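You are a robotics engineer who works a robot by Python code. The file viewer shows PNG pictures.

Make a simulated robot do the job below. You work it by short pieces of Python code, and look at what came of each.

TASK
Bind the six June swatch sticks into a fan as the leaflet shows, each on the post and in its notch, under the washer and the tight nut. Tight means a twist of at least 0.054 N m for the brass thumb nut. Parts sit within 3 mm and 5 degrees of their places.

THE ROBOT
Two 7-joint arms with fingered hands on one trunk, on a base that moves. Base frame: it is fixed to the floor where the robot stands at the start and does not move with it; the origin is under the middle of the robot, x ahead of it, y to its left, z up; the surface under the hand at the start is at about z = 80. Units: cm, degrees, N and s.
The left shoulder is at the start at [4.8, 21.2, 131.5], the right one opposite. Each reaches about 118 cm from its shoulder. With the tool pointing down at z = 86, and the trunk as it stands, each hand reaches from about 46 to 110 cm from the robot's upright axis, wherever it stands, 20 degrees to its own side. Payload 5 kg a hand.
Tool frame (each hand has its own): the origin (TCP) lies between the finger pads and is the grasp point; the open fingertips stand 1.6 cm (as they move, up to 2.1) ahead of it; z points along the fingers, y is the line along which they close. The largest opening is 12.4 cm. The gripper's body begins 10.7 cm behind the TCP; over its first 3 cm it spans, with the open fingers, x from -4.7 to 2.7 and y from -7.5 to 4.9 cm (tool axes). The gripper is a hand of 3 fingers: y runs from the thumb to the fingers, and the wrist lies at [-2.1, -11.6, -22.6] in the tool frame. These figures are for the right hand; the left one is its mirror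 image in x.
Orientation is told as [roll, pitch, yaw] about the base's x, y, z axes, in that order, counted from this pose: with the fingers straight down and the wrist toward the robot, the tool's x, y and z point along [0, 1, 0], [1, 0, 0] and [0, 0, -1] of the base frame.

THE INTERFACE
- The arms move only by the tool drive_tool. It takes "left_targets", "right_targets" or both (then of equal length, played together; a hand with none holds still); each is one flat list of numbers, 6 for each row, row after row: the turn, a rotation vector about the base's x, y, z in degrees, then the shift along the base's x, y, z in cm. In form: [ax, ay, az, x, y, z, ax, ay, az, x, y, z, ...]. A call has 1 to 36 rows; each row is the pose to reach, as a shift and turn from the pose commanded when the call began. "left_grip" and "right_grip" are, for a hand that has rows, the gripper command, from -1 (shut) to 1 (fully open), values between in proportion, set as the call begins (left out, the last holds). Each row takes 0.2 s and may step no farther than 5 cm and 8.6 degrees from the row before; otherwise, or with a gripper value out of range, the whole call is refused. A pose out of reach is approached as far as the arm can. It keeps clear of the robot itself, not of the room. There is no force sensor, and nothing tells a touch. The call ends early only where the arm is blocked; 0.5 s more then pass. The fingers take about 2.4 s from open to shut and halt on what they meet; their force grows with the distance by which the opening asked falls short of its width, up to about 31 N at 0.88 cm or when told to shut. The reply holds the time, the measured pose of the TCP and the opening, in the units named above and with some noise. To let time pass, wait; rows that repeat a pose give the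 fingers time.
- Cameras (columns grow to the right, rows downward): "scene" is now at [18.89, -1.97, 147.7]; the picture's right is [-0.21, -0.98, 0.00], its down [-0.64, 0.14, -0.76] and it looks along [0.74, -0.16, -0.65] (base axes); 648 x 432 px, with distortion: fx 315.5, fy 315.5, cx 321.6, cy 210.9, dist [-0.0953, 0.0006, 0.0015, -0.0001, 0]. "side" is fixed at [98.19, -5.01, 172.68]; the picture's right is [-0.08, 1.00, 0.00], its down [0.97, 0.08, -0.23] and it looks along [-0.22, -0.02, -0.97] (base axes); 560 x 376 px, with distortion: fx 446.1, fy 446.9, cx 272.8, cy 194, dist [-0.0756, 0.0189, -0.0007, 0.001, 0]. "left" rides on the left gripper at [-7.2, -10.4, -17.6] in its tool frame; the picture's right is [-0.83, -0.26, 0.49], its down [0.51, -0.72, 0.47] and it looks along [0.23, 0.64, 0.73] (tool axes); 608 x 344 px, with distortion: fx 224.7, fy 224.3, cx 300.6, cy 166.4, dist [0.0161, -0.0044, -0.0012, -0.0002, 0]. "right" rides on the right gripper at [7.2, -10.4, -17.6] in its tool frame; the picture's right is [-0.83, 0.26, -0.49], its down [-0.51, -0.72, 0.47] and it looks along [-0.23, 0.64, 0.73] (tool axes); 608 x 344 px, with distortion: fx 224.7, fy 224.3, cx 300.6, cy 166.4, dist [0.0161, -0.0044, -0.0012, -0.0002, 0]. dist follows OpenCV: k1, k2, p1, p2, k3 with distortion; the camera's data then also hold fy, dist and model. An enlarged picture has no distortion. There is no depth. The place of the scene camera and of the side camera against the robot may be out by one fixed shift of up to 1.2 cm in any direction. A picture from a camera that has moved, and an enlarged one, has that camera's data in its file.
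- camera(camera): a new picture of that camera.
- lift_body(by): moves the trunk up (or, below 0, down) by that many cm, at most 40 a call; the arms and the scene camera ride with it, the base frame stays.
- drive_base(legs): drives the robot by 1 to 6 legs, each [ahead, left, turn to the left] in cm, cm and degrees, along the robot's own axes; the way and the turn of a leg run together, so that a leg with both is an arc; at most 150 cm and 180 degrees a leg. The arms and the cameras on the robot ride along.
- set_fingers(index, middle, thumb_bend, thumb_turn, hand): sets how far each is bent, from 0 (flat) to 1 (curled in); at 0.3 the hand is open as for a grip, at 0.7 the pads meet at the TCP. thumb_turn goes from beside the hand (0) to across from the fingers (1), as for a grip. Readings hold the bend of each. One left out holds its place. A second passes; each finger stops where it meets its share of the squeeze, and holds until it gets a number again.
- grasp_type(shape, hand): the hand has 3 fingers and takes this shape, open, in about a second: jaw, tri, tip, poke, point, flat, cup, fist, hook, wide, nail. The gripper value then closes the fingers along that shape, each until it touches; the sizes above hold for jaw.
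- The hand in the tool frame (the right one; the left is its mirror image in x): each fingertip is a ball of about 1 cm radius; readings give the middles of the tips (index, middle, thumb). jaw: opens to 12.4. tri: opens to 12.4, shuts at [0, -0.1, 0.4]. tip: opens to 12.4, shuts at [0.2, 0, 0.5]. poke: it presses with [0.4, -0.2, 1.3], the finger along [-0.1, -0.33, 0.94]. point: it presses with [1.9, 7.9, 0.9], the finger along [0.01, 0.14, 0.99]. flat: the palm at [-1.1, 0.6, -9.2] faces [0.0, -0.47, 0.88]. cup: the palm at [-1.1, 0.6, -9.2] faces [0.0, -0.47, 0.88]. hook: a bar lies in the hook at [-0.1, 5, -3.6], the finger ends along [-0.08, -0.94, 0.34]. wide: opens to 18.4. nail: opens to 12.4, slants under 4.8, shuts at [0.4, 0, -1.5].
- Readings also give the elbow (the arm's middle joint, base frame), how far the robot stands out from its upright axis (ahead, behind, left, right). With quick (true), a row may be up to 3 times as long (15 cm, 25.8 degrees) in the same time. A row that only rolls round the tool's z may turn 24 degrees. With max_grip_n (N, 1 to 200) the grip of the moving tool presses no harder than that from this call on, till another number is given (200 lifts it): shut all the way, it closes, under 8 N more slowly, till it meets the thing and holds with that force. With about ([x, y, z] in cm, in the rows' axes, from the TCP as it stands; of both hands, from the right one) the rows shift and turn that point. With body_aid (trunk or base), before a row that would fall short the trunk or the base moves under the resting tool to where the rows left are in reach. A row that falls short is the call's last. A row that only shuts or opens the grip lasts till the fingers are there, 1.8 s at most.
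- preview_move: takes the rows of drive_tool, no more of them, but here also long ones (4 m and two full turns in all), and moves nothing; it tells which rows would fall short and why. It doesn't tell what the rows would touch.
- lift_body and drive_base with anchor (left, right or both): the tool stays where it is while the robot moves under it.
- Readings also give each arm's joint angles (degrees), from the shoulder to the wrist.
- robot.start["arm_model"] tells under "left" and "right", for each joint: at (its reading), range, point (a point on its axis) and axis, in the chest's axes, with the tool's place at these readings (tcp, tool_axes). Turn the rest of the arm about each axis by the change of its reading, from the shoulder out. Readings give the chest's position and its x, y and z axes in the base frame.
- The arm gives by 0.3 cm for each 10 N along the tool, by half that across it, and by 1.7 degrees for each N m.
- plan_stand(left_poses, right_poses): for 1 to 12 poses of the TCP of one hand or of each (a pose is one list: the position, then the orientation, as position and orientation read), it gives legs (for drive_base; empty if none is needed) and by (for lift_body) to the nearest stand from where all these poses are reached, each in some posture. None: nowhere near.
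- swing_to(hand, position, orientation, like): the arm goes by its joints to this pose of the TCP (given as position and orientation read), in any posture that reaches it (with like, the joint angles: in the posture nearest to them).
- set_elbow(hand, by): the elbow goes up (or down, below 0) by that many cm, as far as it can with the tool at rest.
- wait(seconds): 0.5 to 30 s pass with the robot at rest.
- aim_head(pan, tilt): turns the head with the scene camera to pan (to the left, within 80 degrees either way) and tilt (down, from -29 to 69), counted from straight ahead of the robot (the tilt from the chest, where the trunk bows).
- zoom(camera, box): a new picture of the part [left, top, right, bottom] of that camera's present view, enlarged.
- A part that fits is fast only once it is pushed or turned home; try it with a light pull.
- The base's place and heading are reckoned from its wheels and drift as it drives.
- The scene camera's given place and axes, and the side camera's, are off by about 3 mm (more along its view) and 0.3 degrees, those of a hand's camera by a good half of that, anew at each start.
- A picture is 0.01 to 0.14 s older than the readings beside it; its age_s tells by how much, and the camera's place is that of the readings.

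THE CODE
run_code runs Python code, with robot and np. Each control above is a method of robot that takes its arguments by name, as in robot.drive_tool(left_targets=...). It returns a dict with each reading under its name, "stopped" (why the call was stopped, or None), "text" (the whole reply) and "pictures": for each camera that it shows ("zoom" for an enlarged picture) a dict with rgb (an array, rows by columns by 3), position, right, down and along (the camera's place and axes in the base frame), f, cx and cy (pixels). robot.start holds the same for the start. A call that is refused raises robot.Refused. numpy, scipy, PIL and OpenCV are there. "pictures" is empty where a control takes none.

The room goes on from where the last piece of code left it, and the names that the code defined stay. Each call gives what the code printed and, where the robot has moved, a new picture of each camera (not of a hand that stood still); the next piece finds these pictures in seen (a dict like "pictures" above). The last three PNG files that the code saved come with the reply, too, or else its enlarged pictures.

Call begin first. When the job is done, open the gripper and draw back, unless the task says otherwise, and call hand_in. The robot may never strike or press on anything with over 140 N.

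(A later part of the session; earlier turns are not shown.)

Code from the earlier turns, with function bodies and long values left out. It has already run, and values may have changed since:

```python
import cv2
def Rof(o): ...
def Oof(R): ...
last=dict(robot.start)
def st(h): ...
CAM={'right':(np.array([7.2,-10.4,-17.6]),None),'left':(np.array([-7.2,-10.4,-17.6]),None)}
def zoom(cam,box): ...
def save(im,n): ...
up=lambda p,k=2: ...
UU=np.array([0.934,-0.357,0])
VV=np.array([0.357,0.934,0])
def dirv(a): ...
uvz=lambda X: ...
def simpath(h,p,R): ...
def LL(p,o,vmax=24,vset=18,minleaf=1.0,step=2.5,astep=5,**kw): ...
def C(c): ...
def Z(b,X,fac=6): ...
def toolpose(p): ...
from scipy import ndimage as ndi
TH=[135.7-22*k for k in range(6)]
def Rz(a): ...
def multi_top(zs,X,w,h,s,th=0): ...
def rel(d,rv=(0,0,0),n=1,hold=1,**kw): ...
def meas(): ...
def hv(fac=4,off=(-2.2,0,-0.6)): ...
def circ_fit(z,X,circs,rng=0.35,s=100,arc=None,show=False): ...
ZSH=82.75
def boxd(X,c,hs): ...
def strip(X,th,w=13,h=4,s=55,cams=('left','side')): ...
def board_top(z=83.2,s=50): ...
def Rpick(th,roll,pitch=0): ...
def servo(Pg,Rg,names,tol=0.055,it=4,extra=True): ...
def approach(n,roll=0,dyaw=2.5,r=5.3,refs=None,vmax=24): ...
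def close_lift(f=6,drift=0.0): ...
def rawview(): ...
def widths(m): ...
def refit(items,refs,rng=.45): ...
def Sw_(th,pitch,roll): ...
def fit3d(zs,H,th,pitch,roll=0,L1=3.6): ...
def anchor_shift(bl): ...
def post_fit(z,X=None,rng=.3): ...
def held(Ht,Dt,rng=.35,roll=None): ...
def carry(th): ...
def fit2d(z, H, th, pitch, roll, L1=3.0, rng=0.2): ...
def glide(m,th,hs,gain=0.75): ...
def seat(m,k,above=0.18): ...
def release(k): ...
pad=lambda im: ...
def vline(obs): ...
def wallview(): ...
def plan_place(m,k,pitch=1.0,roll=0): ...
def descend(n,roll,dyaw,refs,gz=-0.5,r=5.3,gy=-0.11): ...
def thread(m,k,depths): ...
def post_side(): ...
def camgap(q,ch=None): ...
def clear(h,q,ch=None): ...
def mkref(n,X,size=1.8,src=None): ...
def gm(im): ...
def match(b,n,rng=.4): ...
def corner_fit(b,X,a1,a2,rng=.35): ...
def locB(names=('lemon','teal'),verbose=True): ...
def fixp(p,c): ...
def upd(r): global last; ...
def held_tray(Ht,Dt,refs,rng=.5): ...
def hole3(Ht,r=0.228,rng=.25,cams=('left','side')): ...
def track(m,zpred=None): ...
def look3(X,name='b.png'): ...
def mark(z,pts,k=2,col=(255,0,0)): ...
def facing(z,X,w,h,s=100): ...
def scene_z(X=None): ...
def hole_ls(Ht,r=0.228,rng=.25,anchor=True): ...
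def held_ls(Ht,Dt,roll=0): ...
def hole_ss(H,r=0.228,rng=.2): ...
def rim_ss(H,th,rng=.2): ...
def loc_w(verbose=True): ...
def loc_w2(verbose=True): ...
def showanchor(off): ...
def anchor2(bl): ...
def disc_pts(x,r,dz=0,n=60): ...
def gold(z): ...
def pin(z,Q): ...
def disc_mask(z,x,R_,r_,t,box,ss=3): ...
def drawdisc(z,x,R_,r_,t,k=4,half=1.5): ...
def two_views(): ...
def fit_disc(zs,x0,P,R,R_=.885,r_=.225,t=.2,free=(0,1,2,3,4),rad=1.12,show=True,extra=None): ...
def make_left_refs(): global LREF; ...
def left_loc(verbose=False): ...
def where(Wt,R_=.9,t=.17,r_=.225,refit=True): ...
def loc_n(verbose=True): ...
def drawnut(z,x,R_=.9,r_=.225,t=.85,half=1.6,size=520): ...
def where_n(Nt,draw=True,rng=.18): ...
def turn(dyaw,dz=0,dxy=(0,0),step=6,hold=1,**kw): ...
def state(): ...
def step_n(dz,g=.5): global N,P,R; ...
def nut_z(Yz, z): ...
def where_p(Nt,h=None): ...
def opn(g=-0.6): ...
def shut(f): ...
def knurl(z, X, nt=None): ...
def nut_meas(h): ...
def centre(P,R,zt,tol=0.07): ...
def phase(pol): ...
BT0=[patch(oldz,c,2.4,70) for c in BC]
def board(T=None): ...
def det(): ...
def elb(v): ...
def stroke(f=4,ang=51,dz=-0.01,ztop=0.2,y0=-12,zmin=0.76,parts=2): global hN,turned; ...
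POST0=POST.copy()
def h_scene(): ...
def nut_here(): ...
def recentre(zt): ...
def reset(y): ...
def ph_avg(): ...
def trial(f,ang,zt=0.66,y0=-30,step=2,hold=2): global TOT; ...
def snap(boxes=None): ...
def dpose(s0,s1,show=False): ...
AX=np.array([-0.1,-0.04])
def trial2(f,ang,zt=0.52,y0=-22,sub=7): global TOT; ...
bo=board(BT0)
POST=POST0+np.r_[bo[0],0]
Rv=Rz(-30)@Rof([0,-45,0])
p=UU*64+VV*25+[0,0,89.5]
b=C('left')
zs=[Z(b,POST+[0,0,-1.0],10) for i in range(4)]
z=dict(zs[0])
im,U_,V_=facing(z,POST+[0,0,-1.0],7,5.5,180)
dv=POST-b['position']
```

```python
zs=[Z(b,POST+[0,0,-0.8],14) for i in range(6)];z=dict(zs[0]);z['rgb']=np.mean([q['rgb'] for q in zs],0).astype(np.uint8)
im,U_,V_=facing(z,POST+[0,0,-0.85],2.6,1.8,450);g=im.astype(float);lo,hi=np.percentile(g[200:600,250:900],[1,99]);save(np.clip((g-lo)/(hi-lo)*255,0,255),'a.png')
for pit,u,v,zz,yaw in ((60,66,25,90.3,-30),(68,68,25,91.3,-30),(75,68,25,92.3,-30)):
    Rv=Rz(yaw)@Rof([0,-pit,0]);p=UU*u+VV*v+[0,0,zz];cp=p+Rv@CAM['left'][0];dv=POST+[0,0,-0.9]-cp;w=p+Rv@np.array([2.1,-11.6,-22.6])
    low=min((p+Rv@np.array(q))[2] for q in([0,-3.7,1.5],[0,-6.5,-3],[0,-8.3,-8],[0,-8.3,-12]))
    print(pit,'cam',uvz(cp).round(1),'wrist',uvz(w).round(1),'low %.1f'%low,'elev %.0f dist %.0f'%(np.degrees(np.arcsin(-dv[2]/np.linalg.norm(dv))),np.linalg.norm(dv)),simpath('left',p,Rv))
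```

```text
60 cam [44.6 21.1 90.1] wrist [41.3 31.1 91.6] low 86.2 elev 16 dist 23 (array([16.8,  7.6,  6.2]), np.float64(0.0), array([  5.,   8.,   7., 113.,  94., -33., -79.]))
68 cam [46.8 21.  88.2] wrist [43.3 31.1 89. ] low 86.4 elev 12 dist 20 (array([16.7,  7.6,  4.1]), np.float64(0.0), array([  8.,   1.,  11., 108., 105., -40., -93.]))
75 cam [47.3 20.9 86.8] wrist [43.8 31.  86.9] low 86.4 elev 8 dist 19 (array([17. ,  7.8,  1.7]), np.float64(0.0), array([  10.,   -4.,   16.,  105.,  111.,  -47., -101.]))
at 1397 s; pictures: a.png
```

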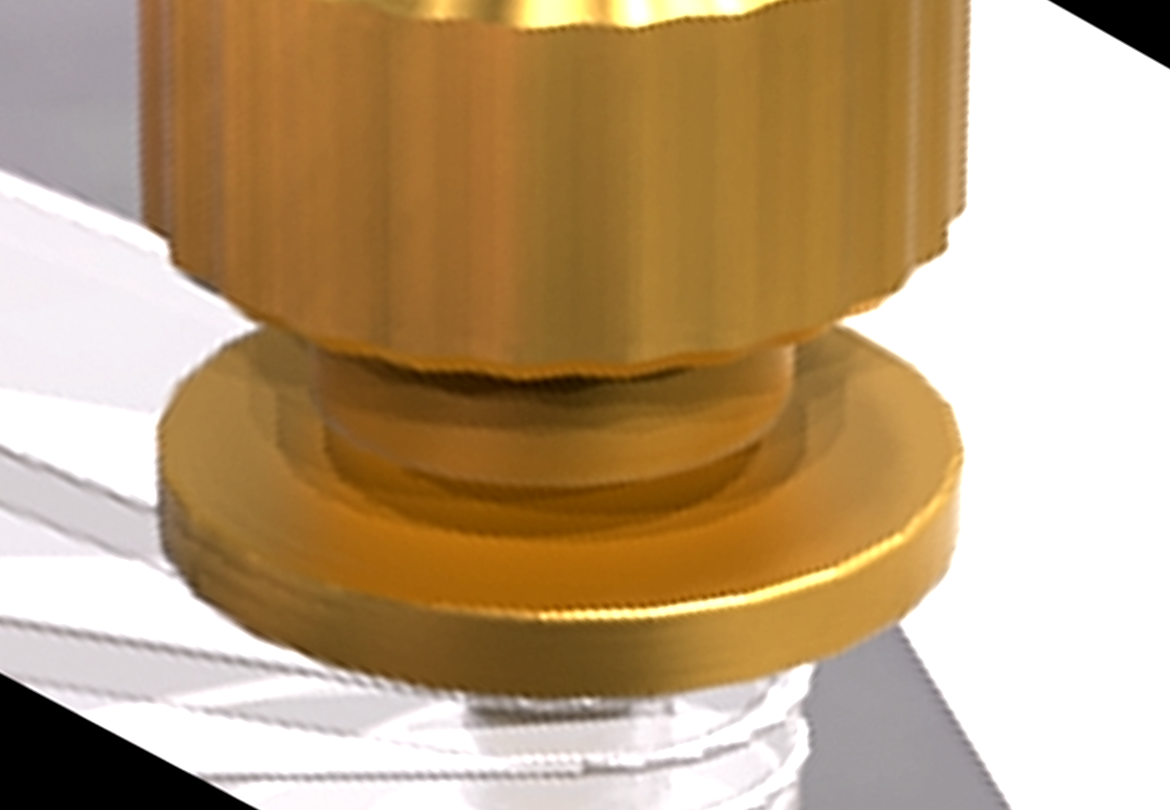

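```python
Rv=Rz(-30)@Rof([0,-68,0]);p=UU*68+VV*25+[0,0,91.3]
LL(p,Rv,vmax=22,vset=18,step=2,astep=4);upd(robot.wait(seconds=0.5));det()
b=C('left');zs=[Z(b,POST+[0,0,-1.2],6) for i in range(4)];z=dict(zs[0]);z['rgb']=np.mean([q['rgb'] for q in zs],0).astype(np.uint8)
im,U_,V_=facing(z,POST+[0,0,-1.2],5.5,4.5,220);save(im,'a.png');dv=POST+[0,0,-1.2]-b['position'];print(np.degrees(np.arcsin(-dv[2]/np.linalg.norm(dv))),np.linalg.norm(dv))
zlow=z;blow=b
save(up(Z(b,POST+[0,0,-1.5]+dirv(80)*4,2.5),2),'b.png')
```

```text
left [np.float64(72.39), np.float64(-0.95), np.float64(91.43)] [0.1, -68.2, -29.9] w 3.15 q [7.3, 8.0, 5.6, 108.2, 113.5, -32.5, -97.6] elb [np.float64(7.47), np.float64(11.03), np.float64(85.69)] stopped None t 1399.0
   clear (18.0, 8.7, 3.8, array([ 3. , 12.8, 85.6])) chest [np.float64(10.0), np.float64(-17.29), np.float64(133.43)]
yaw -30 handle 11.1 table 3.8 wall 8.6 elbow [ 3.  12.9 85.6] cam 8.6 [  7.3   8.1   5.6 108.2 113.4 -32.4 -97.5]
13.926955840717872 19.66507303677909
at 1400 s; pictures: scene, left, side, a.png, b.png
```

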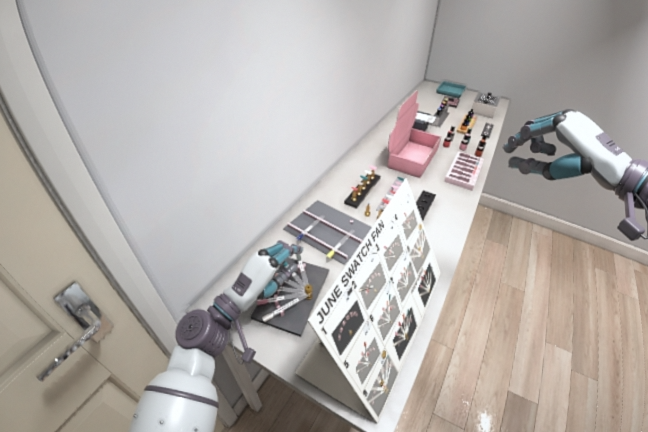

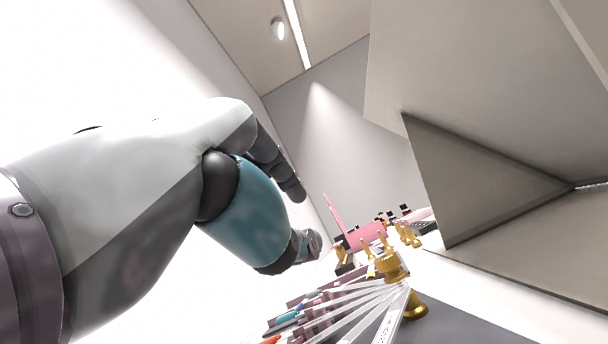

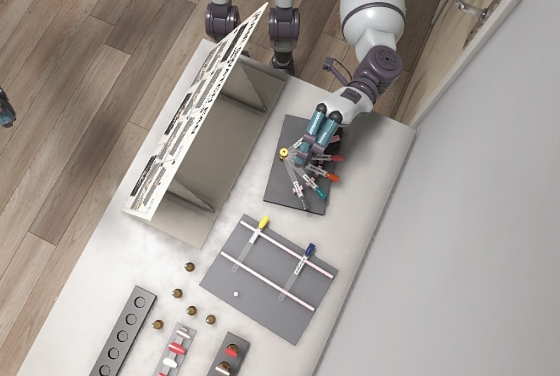

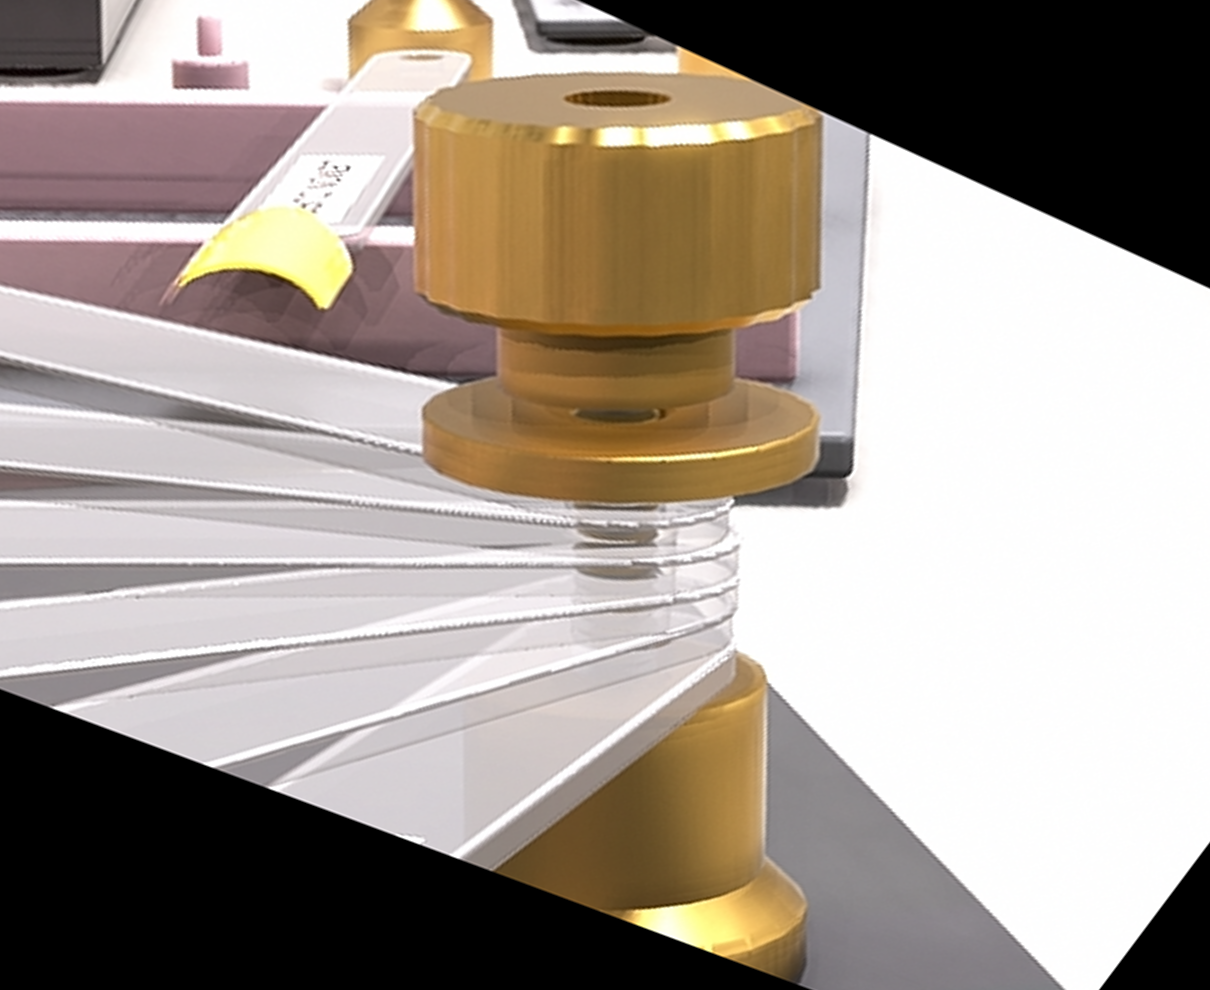

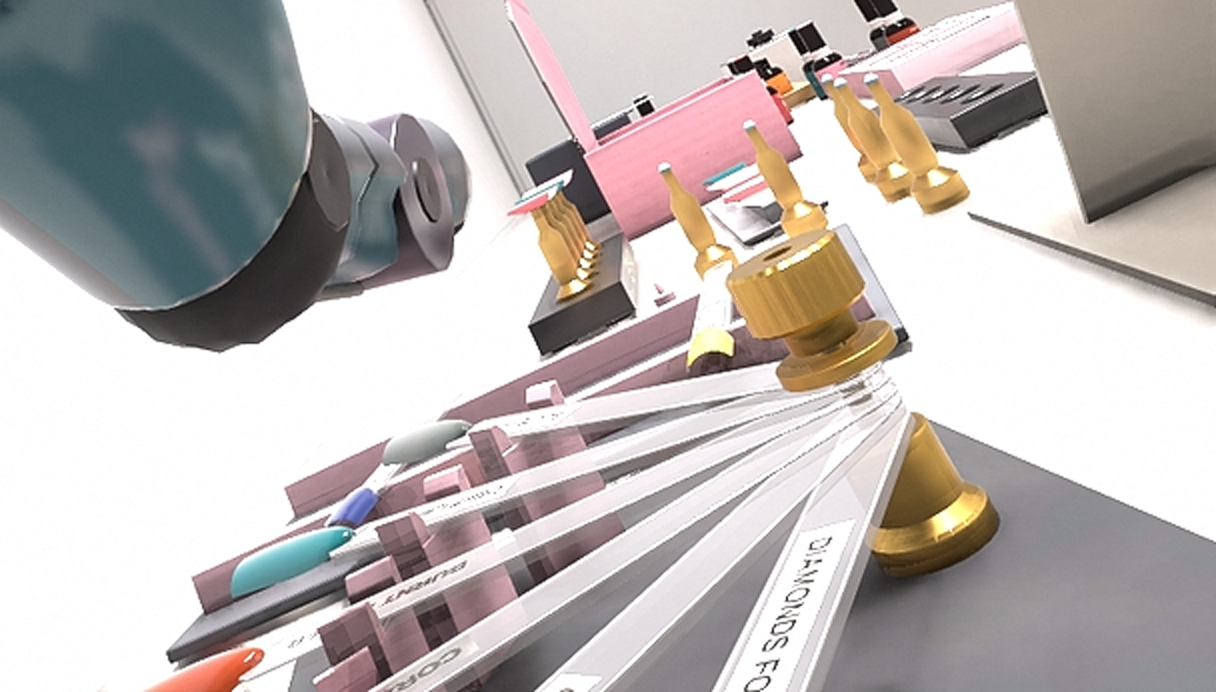

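```python
Rv=Rz(-30)@Rof([0,-50,0]);p=UU*60+VV*26+[0,0,93]
print(simpath('left',p,Rv));LL(p,Rv,vmax=22,vset=18,step=2,astep=4);upd(robot.wait(seconds=0.5));det()
b=C('left');save(up(Z(b,POST+[0,0,-1.5]+dirv(80)*6,2.5),2),'b.png')
rot=board(BT0)[1]
ims=[]
for k in range(6):
    X=np.r_[POST[:2],ZSH+.2*k+.45]+dirv(TH[k]+rot)*8
    ims.append(np.hstack([multi_top([Z(C(c),X,6)],X,2.4,3.2,70,TH[k]+rot) for c in('left','side','scene')]))
save(np.vstack([np.hstack(ims[:3]),np.hstack(ims[3:])]),'a.png')
```

```text
(array([17.6,  6.5,  2.9]), np.float64(0.0), array([ -0.,  21.,   6., 124.,  74., -30., -48.]))
   elbow -2.2 [-2.56 18.35 87.81]
left [np.float64(65.5), np.float64(2.81), np.float64(92.94)] [-0.3, -49.8, -29.8] w 3.15 q [-0.5, 23.1, 4.7, 124.4, 73.3, -27.4, -46.5] elb [np.float64(2.24), np.float64(23.01), np.float64(89.91)] stopped None t 1402.6
   clear (17.9, 6.6, 2.2, array([-6.3, 22.1, 90. ])) chest [np.float64(10.01), np.float64(-17.38), np.float64(133.5)]
yaw -30 handle 2.2 table 15.3 wall 6.5 elbow [-6.3 22.1 90. ] cam 9.5 [ -0.5  23.1   4.7 124.3  73.5 -27.4 -46.7]
at 1403 s; pictures: scene, left, side, b.png, a.png
```

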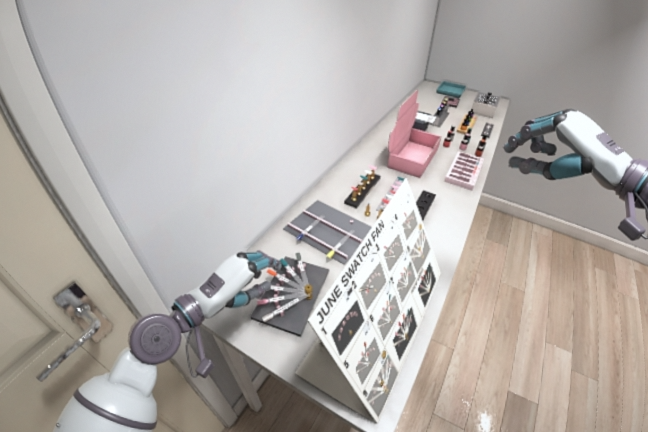

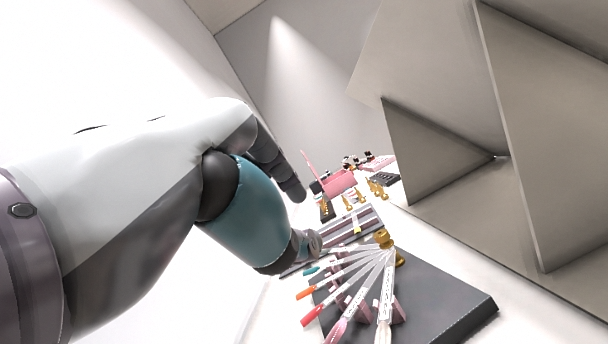

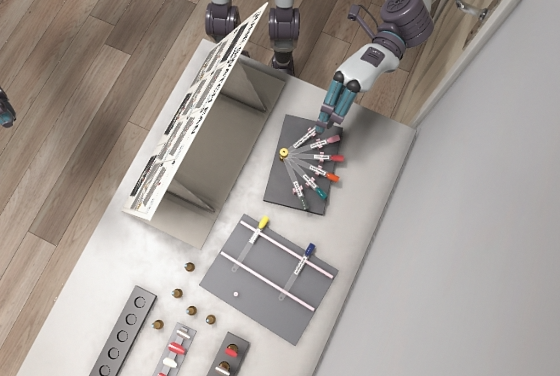

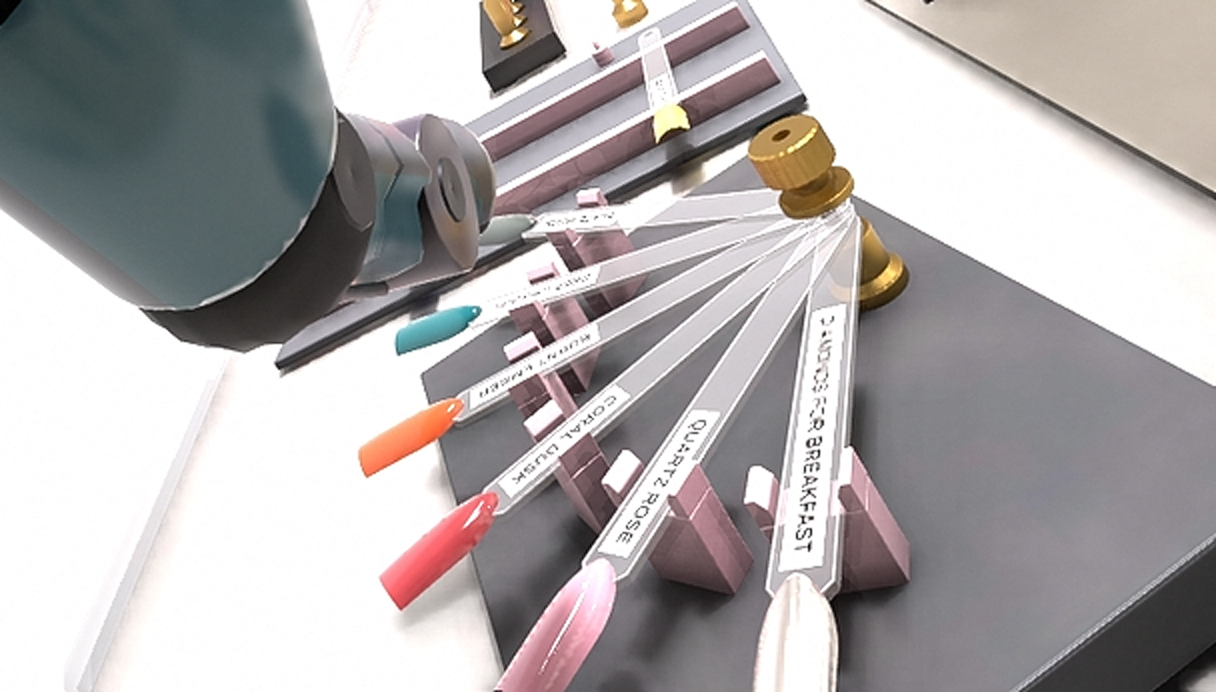

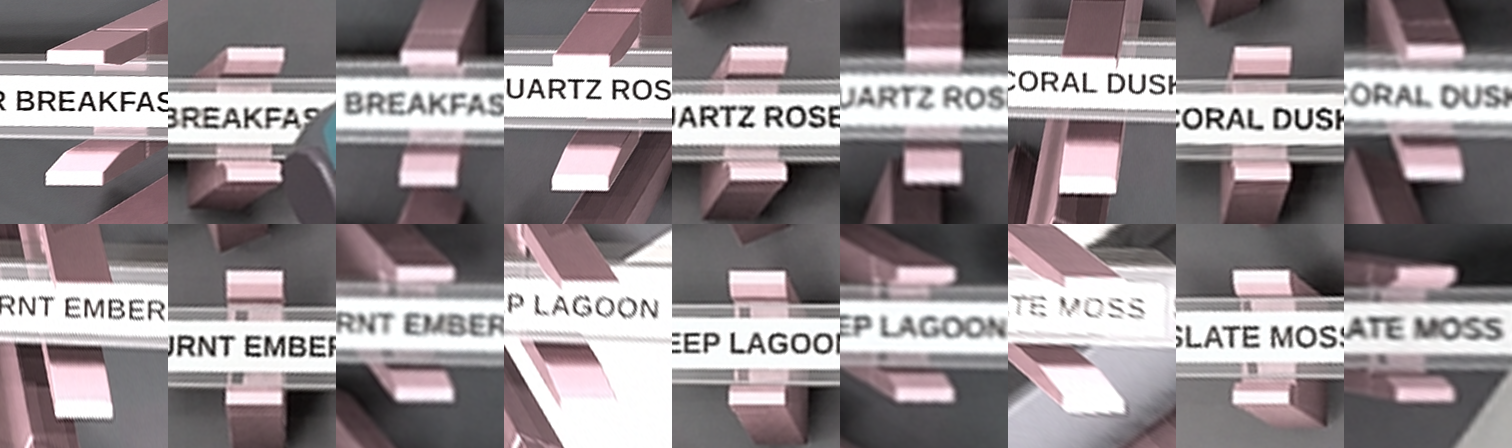

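```python
LL(UU*66+VV*23+[0,0,91],Rz(-30)@Rof([0,-25,0]),vmax=22,vset=18,step=2,astep=4)
Rr=Rof([0,0,-45]);LL(POST+[0,0,3.4]-Rr@np.r_[AX,0],Rr,vmax=23,vset=19,step=2,astep=4);opn(-0.55);n,ph,pol,P,R=nut_here();print(n,ph)
rel(R@np.r_[n[:2]-AX,0]+[0,0,-1.7],n=3,hold=2);print(recentre(1.1));print(recentre(0.85));print(recentre(0.6));print(nut_here()[:2],last['left_fingertips'])
def nut_px():
    # height of the hand from the nut's hole in the hand camera (tool frame, hole kept on the pinch axis)
    bl=C('left');P,R=toolpose(bl);G=P+R@np.r_[AX,0.1];z=Z(bl,G);Y,s_,o=circ_fit(z,G,[(0.22,1)],rng=.35);return R.T@(Y-P)
print(nut_px())
```

```text
elbow -1.7 [-4.3  17.86 88.39]
left [np.float64(69.91), np.float64(-2.14), np.float64(91.04)] [0.0, -25.0, -30.2] w 3.15 q [16.0, 12.9, 0.5, 124.2, 36.8, -63.4, -20.8] elb [np.float64(14.68), np.float64(14.45), np.float64(86.0)] stopped None t 1406.6
   clear (8.7, 10.2, 6.4, array([ 8.6, 18.9, 86.2])) chest [np.float64(10.26), np.float64(-17.32), np.float64(133.51)]
left [np.float64(69.33), np.float64(-4.54), np.float64(88.44)] [0.2, 0.5, -45.3] w 3.15 q [31.0, 17.9, -11.6, 115.6, 37.8, -89.3, -19.5] elb [np.float64(26.47), np.float64(17.86), np.float64(89.42)] stopped None t 1409.0
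   clear (7.1, 9.3, 7.1, array([18.2, 26. , 89.3])) chest [np.float64(10.07), np.float64(-17.36), np.float64(133.55)]
[-0.29 -0.19  2.95] (np.float64(2.0445349134464057), np.float64(0.04425930090435551))
[ 0.06  0.   -0.6 ]
[ 0.23  0.   -0.3 ]
[-0.15  0.   -0.1 ]
(array([0.03, 0.13, 0.4 ]), (np.float64(1.329737049093368), np.float64(0.7780582123276775))) [[-0.2, 2.26, 0.56], [1.15, -0.53, -5.62], [0.03, -2.47, 0.36]]
[-0.09 -0.05  0.1 ]
at 1413 s; pictures: scene, left, side, 5203_zoom.png, 5207_zoom.png, 5209_zoom.png
```

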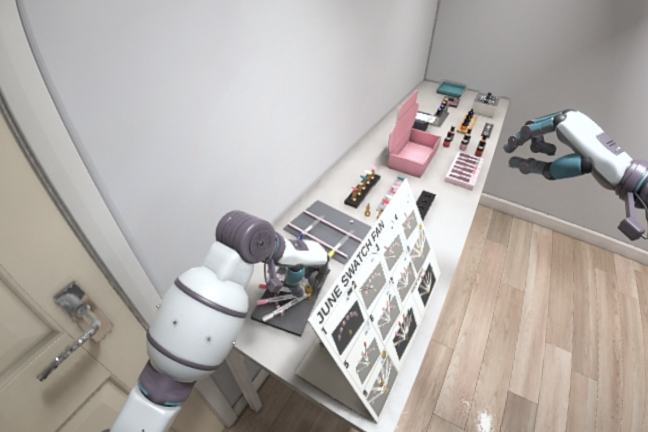

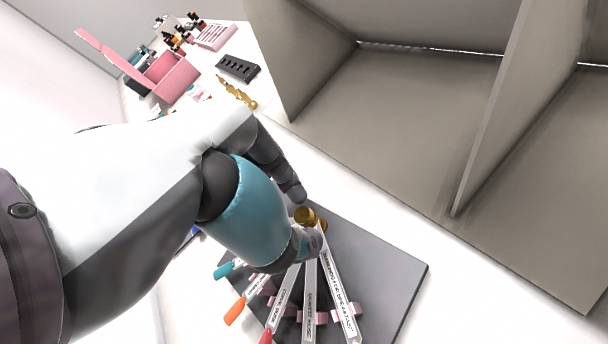

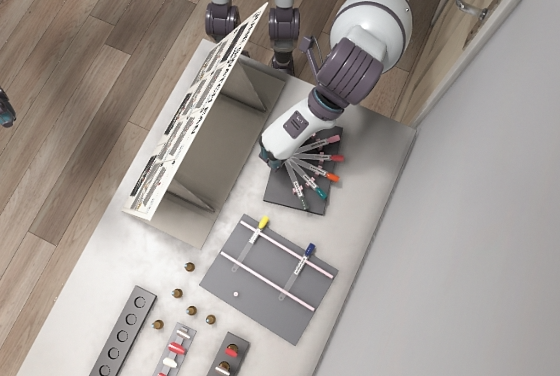

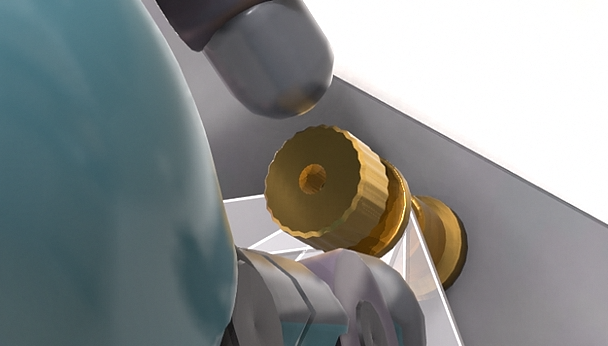

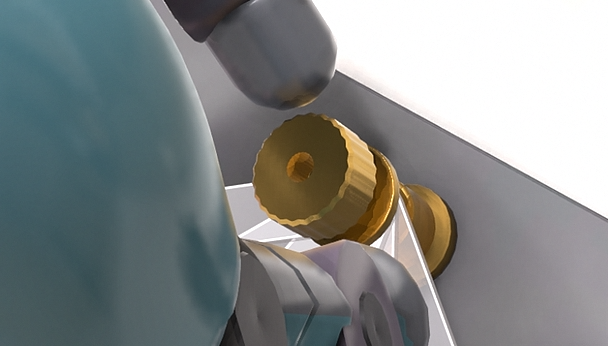

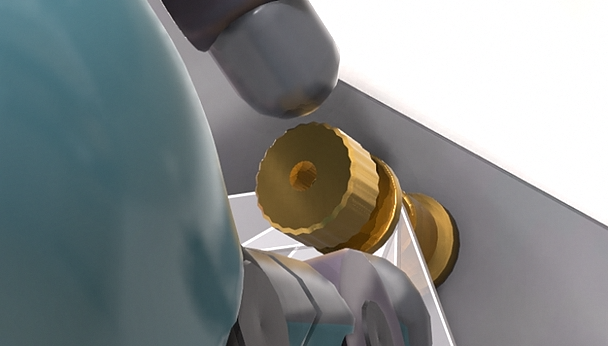

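```python
def tcp_move(s0,s1):
    w,t,n,sd=dpose(s0,s1);P,R=toolpose(s0[0]);return t+np.cross(np.radians(w),P-s0[0]['position'])
print(meas()[0]-POST)
s0=snap()
for i in range(2):
    rel([0,0,-0.08],n=1,hold=2);s1=snap(s0[2]);print('free',tcp_move(s0,s1).round(3));s0=s1
print(meas()[0]-POST,nut_px());shut(14);upd(robot.wait(seconds=1.0));s1=snap(s0[2]);print('shut',tcp_move(s0,s1).round(3),last['left_width']);s0=s1
tot=np.zeros(3);ims=[hv(8,(0,0,0.3))['rgb']];cmd=0
for i in range(6):
    rel([0,0,-0.1],n=1,hold=2);cmd+=0.1;upd(robot.wait(seconds=0.5));s1=snap(s0[2]);tot+=tcp_move(s0,s1);s0=s1
    print('cmd %.1f moved'%cmd,tot.round(3),'force %.1f N'%((cmd+tot[2])/0.03),last['left_fingertips'][0],last['left_fingertips'][2])
    if tot[2]<-0.25: break
ims.append(hv(8,(0,0,0.3))['rgb']);save(np.hstack(ims),'a.png')
rel([0,0,cmd+tot[2]],n=2,hold=1);opn(-0.55);print(board(BT0),ph_avg())
```

```text
[0.07 0.04 0.78]
free [ 0.11  0.02 -0.07]
free [-0.03  0.01 -0.06]
[0.12 0.06 0.6 ] [-0.11  0.    0.1 ]
shut [ 0.04 -0.01  0.01] 1.48
cmd 0.1 moved [ 0.01 -0.   -0.04] force 1.8 N [-0.27, 1.54, 0.5] [-0.04, -1.73, 0.14]
cmd 0.2 moved [ 0.01 -0.01 -0.09] force 3.8 N [-0.27, 1.54, 0.5] [-0.04, -1.73, 0.14]
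cmd 0.3 moved [ 0.02 -0.01 -0.13] force 5.8 N [-0.27, 1.54, 0.5] [-0.04, -1.73, 0.14]
cmd 0.4 moved [ 0.02  0.02 -0.12] force 9.2 N [-0.27, 1.54, 0.5] [-0.04, -1.73, 0.14]
cmd 0.5 moved [-0.02 -0.02 -0.2 ] force 9.9 N [-0.27, 1.54, 0.5] [0.03, -1.74, 0.36]
cmd 0.6 moved [-0.02  0.01 -0.22] force 12.6 N [-0.27, 1.54, 0.5] [-0.02, -1.73, 0.17]
(array([-0.02, -0.12]), np.float64(-0.49), 0.59) 1.3385246248982259
at 1428 s; pictures: scene, left, side, a.png
```

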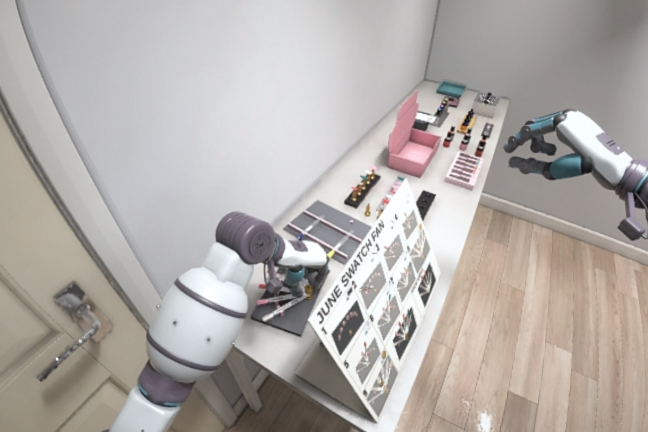

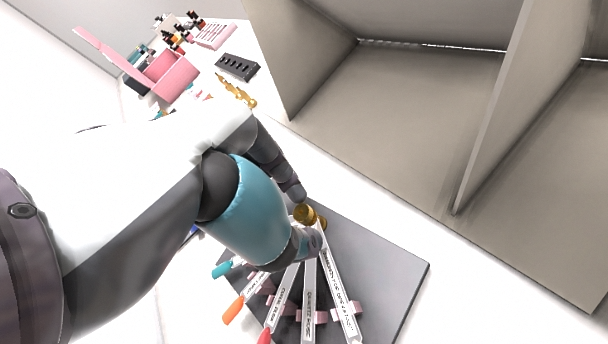

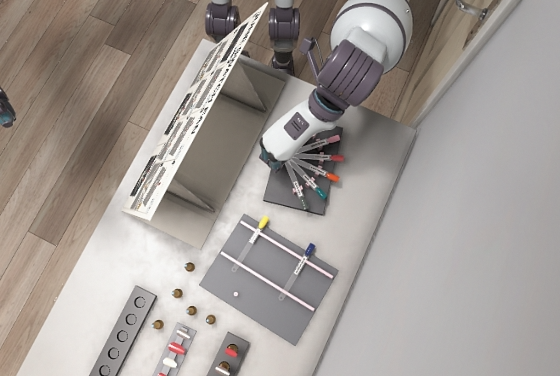

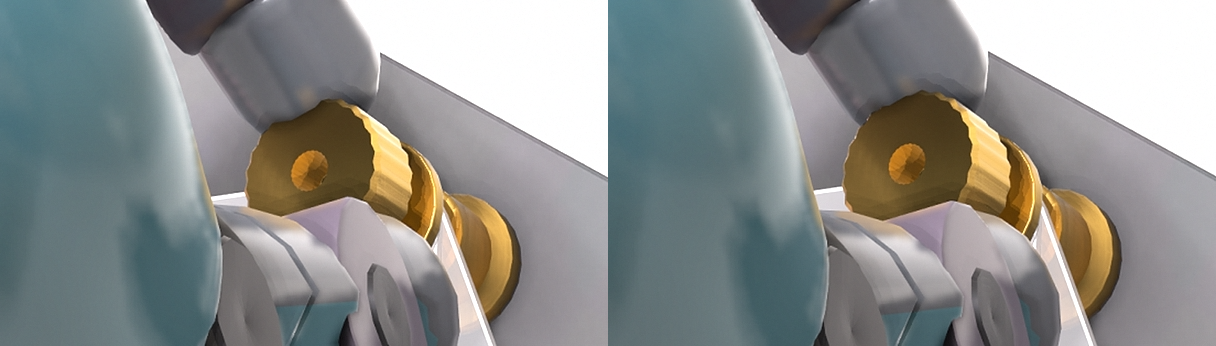

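```python
rel([0,0,0.15],n=1,hold=1);reset(-28);recentre(0.6);recentre(0.6);print(nut_here()[0]);p0=ph_avg();b0=board()
shut(14);upd(robot.wait(seconds=0.6));turn(-24,step=6,hold=1);print(last['left_fingertips'],board());opn(-0.5)
print('phase %.1f -> %.1f'%(p0,ph_avg()),b0,board(),board(BT0))
rel([0,0,2.5],n=3);rel([0,0,3.0],n=2);elb(20);det()
```

```text
[0.02 0.03 0.25]
[[-0.25, 1.64, 0.47], [1.29, -0.24, -7.09], [-0.17, -1.57, 0.33]] (array([ 0.03, -0.07]), np.float64(-0.23), 0.98)
phase 1.5 -> 1.7 (array([ 0.03, -0.07]), np.float64(-0.23), 0.98) (array([ 0.03, -0.07]), np.float64(-0.23), 0.98) (array([-0.02, -0.12]), np.float64(-0.5), 0.59)
yaw -52 handle 9.6 table 12.4 wall 10.5 elbow [22.1 21.  88.2] cam 2.6 [ 32.7   9.9  -4.5 115.6  37.5 -99.3 -30.7]
at 1443 s; pictures: scene, left, side, 5382_zoom.png, 5384_zoom.png, 5385_zoom.png
```

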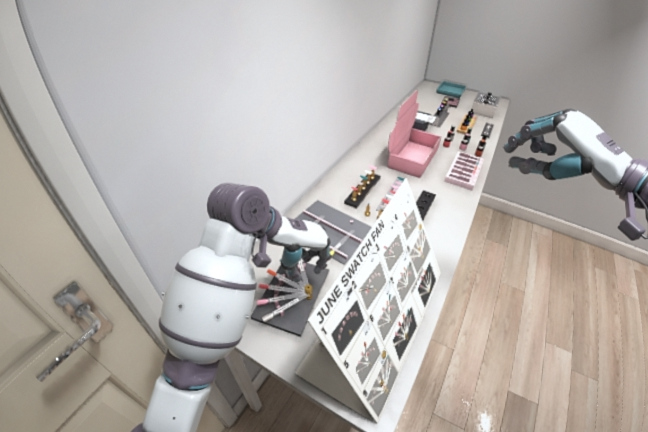

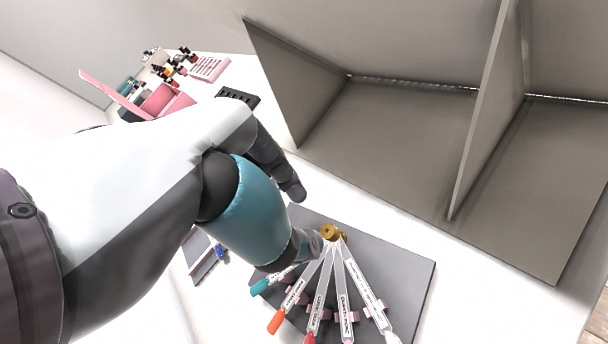

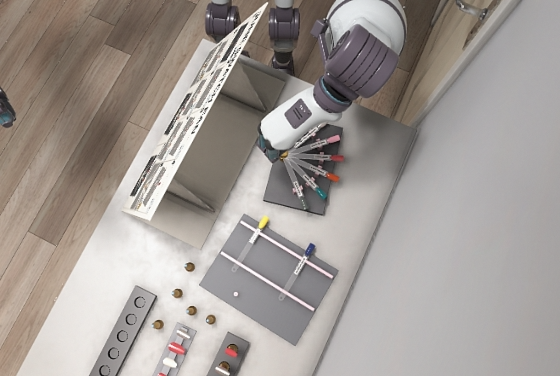

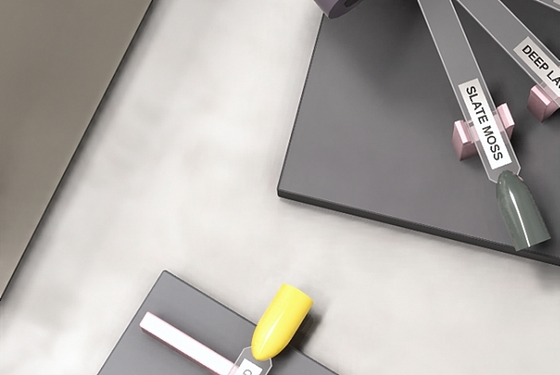

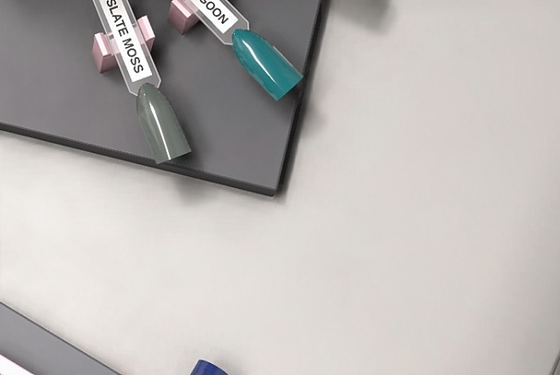

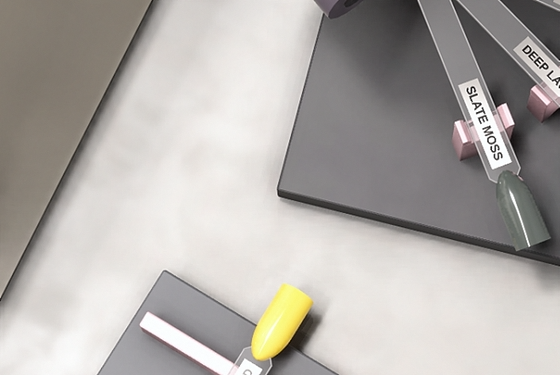

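```python
tp=UU*60+VV*21+[0,0,104];Rr=Rz(-28)@Rof([0,-15,0]);print(simpath('left',tp,Rr))
LL(tp,Rr,vmax=21,vset=17);det()
upd(robot.drive_tool(left_targets=[0]*6,right_targets=[0]*6,left_grip=1,right_grip=1));upd(robot.wait(seconds=1.5));st('left');st('right')
bs=C('side');old=robot.start['pictures']['side']['rgb']
save(np.hstack([cv2.resize(old,None,fx=1.4,fy=1.4),cv2.resize(bs['rgb'],None,fx=1.4,fy=1.4)]),'a.png')
```

```text
(array([ 9.1, 10.9,  8.8]), np.float64(0.0), array([  28.,    5.,    5.,  139.,   29., -100.,  -14.]))
   elbow -0.6 [22.71 18.84 88.12]
   elbow -1.3 [19.63 19.67 87.37]
left [np.float64(63.62), np.float64(-1.7), np.float64(103.87)] [-0.1, -15.3, -28.0] w 2.78 q [26.6, 13.1, 1.2, 139.0, 32.4, -94.8, -6.1] elb [np.float64(23.5), np.float64(14.67), np.float64(87.54)] stopped None t 1446.8
   clear (12.6, 11.7, 7.5, array([16.4, 22. , 87.5])) chest [np.float64(10.07), np.float64(-17.39), np.float64(133.42)]
yaw -28 handle 7.5 table 19.6 wall 11.7 elbow [16.4 22.  87.5] cam 6.6 [ 26.6  13.1   1.2 139.   32.4 -94.8  -6.1]
left [np.float64(63.65), np.float64(-1.67), np.float64(103.86)] [0.0, -15.2, -28.2] w 11.13 q [26.7, 13.1, 1.1, 139.0, 32.5, -94.9, -6.1] elb [np.float64(23.56), np.float64(14.55), np.float64(87.69)] stopped None t 1454.1
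right [np.float64(78.24), np.float64(-41.05), np.float64(121.33)] [5.0, -49.8, 34.4] w 11.24 q [41.7, 62.6, -18.0, 119.5, 77.9, -22.4, -2.5] elb [np.float64(24.44), np.float64(-80.6), np.float64(113.13)] stopped None t 1454.1
at 1454 s; pictures: scene, right, left, side, a.png
```

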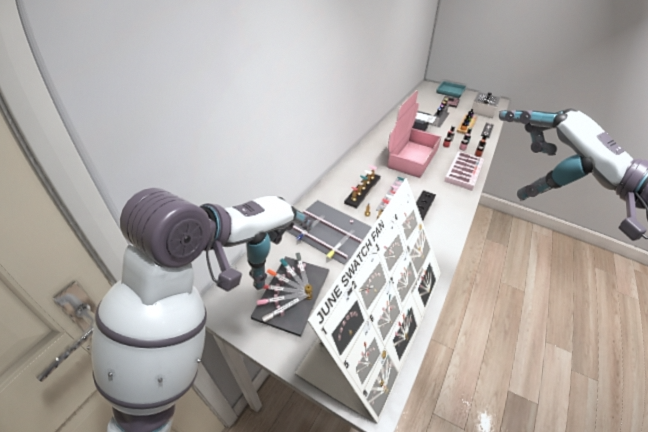

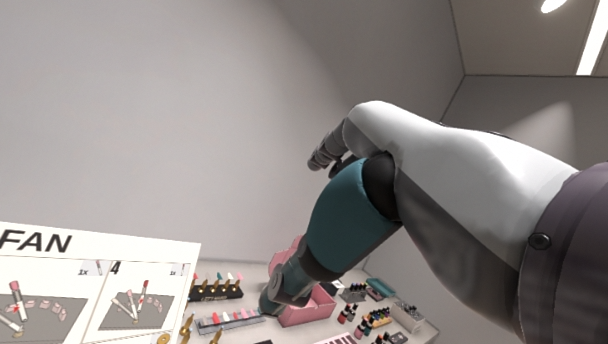

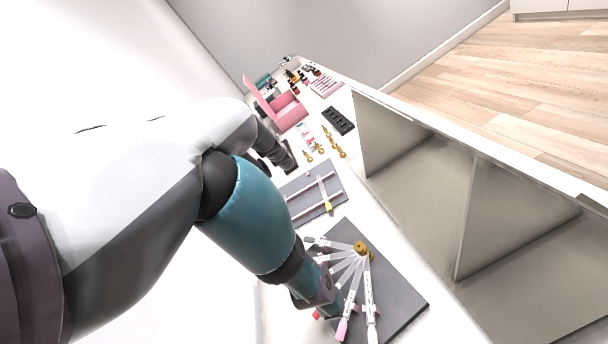

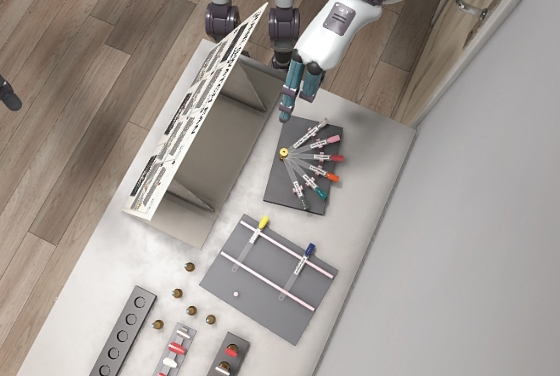

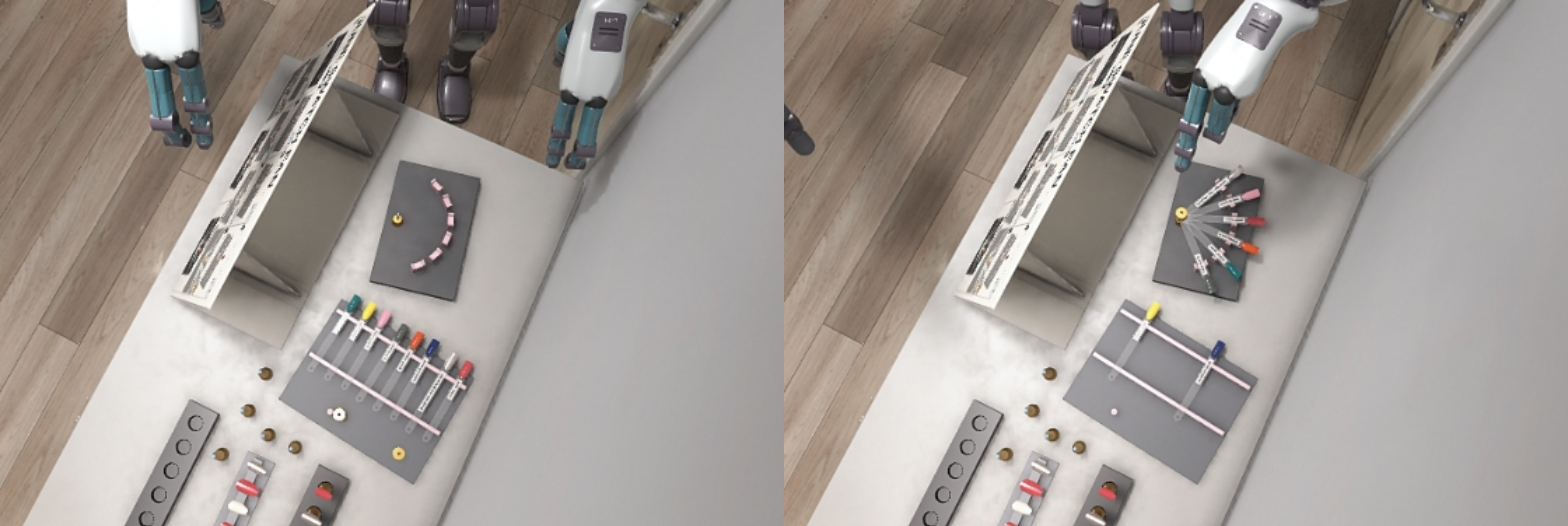

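```python
save(board_top(),'a.png')
bs=C('side');rot=board(BT0)[1]
for k in range(6):
    H=np.r_[POST[:2],ZSH+.19*(k+1)];z=[Z(bs,H+dirv(TH[k])*5.5,6)]
    im=multi_top(z,H+dirv(TH[k]+rot)*5.5,7,2.0,100,TH[k]+rot).astype(float).min(2);off=[]
    for c0,c1 in((60,140),(380,430)) if k==0 else ((120,200),(380,430)):
        pr=ndi.gaussian_filter1d(im[:,c0:c1].mean(1),1.2);t=pr-ndi.grey_opening(pr,15);a=25+t[25:60].argmax();b_=140+t[140:175].argmax();off.append(round((100-(a+b_)/2)/100,2))
    print(k,'side offset from its notch line (cm)',off)
save(up(fixp(zoom('scene',[372,280,432,350]),'scene'),2),'b.png')
```

```text
0 side offset from its notch line (cm) [np.float64(0.0), np.float64(-0.02)]
1 side offset from its notch line (cm) [np.float64(-0.02), np.float64(-0.02)]
2 side offset from its notch line (cm) [np.float64(0.02), np.float64(0.0)]
3 side offset from its notch line (cm) [np.float64(-0.04), np.float64(-0.06)]
4 side offset from its notch line (cm) [np.float64(-0.0), np.float64(-0.02)]
5 side offset from its notch line (cm) [np.float64(0.04), np.float64(0.03)]
at 1460 s; pictures: a.png, b.png
```

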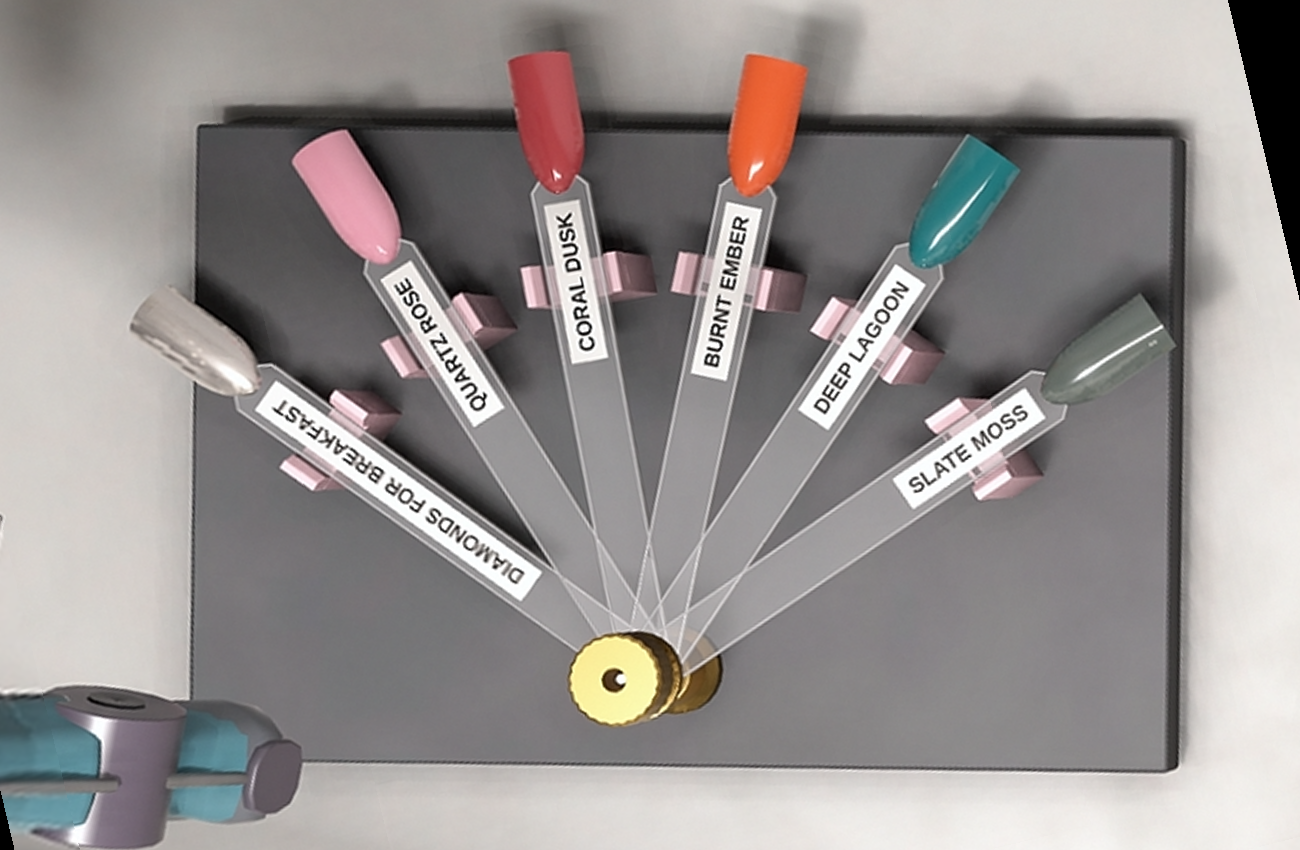

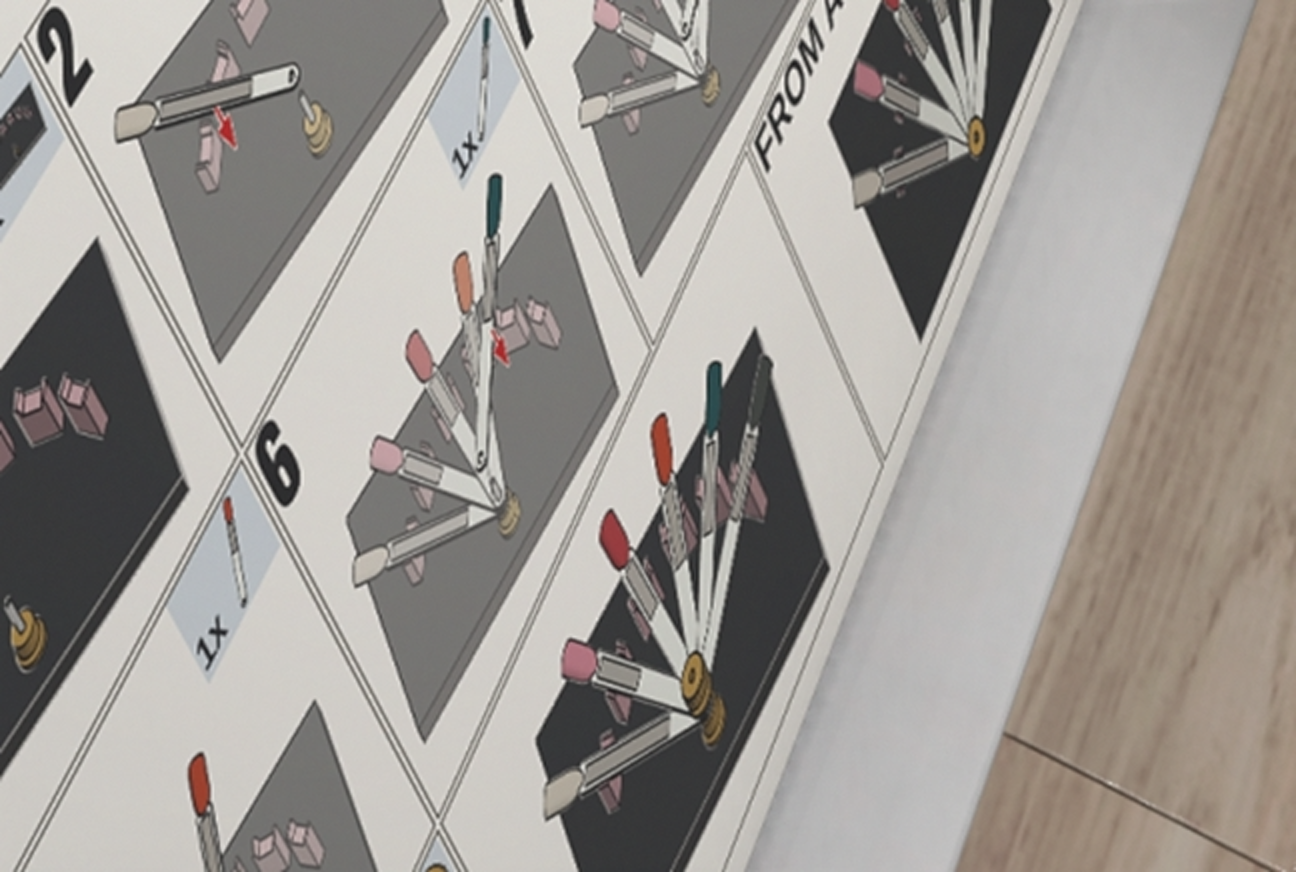

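```python
from PIL import Image
r1 = robot.camera(camera="side")
r2 = robot.camera(camera="scene")
Image.fromarray(np.asarray(r1["pictures"]["side"]["rgb"]).astype(np.uint8)).resize((1120,752)).save("final_side.png")
Image.fromarray(np.asarray(r2["pictures"]["scene"]["rgb"]).astype(np.uint8)).resize((1296,864)).save("final_scene.png")
print(r2["text"][:1500])
```

```text
taken
at 1462 s; pictures: final_side.png, final_scene.png
```

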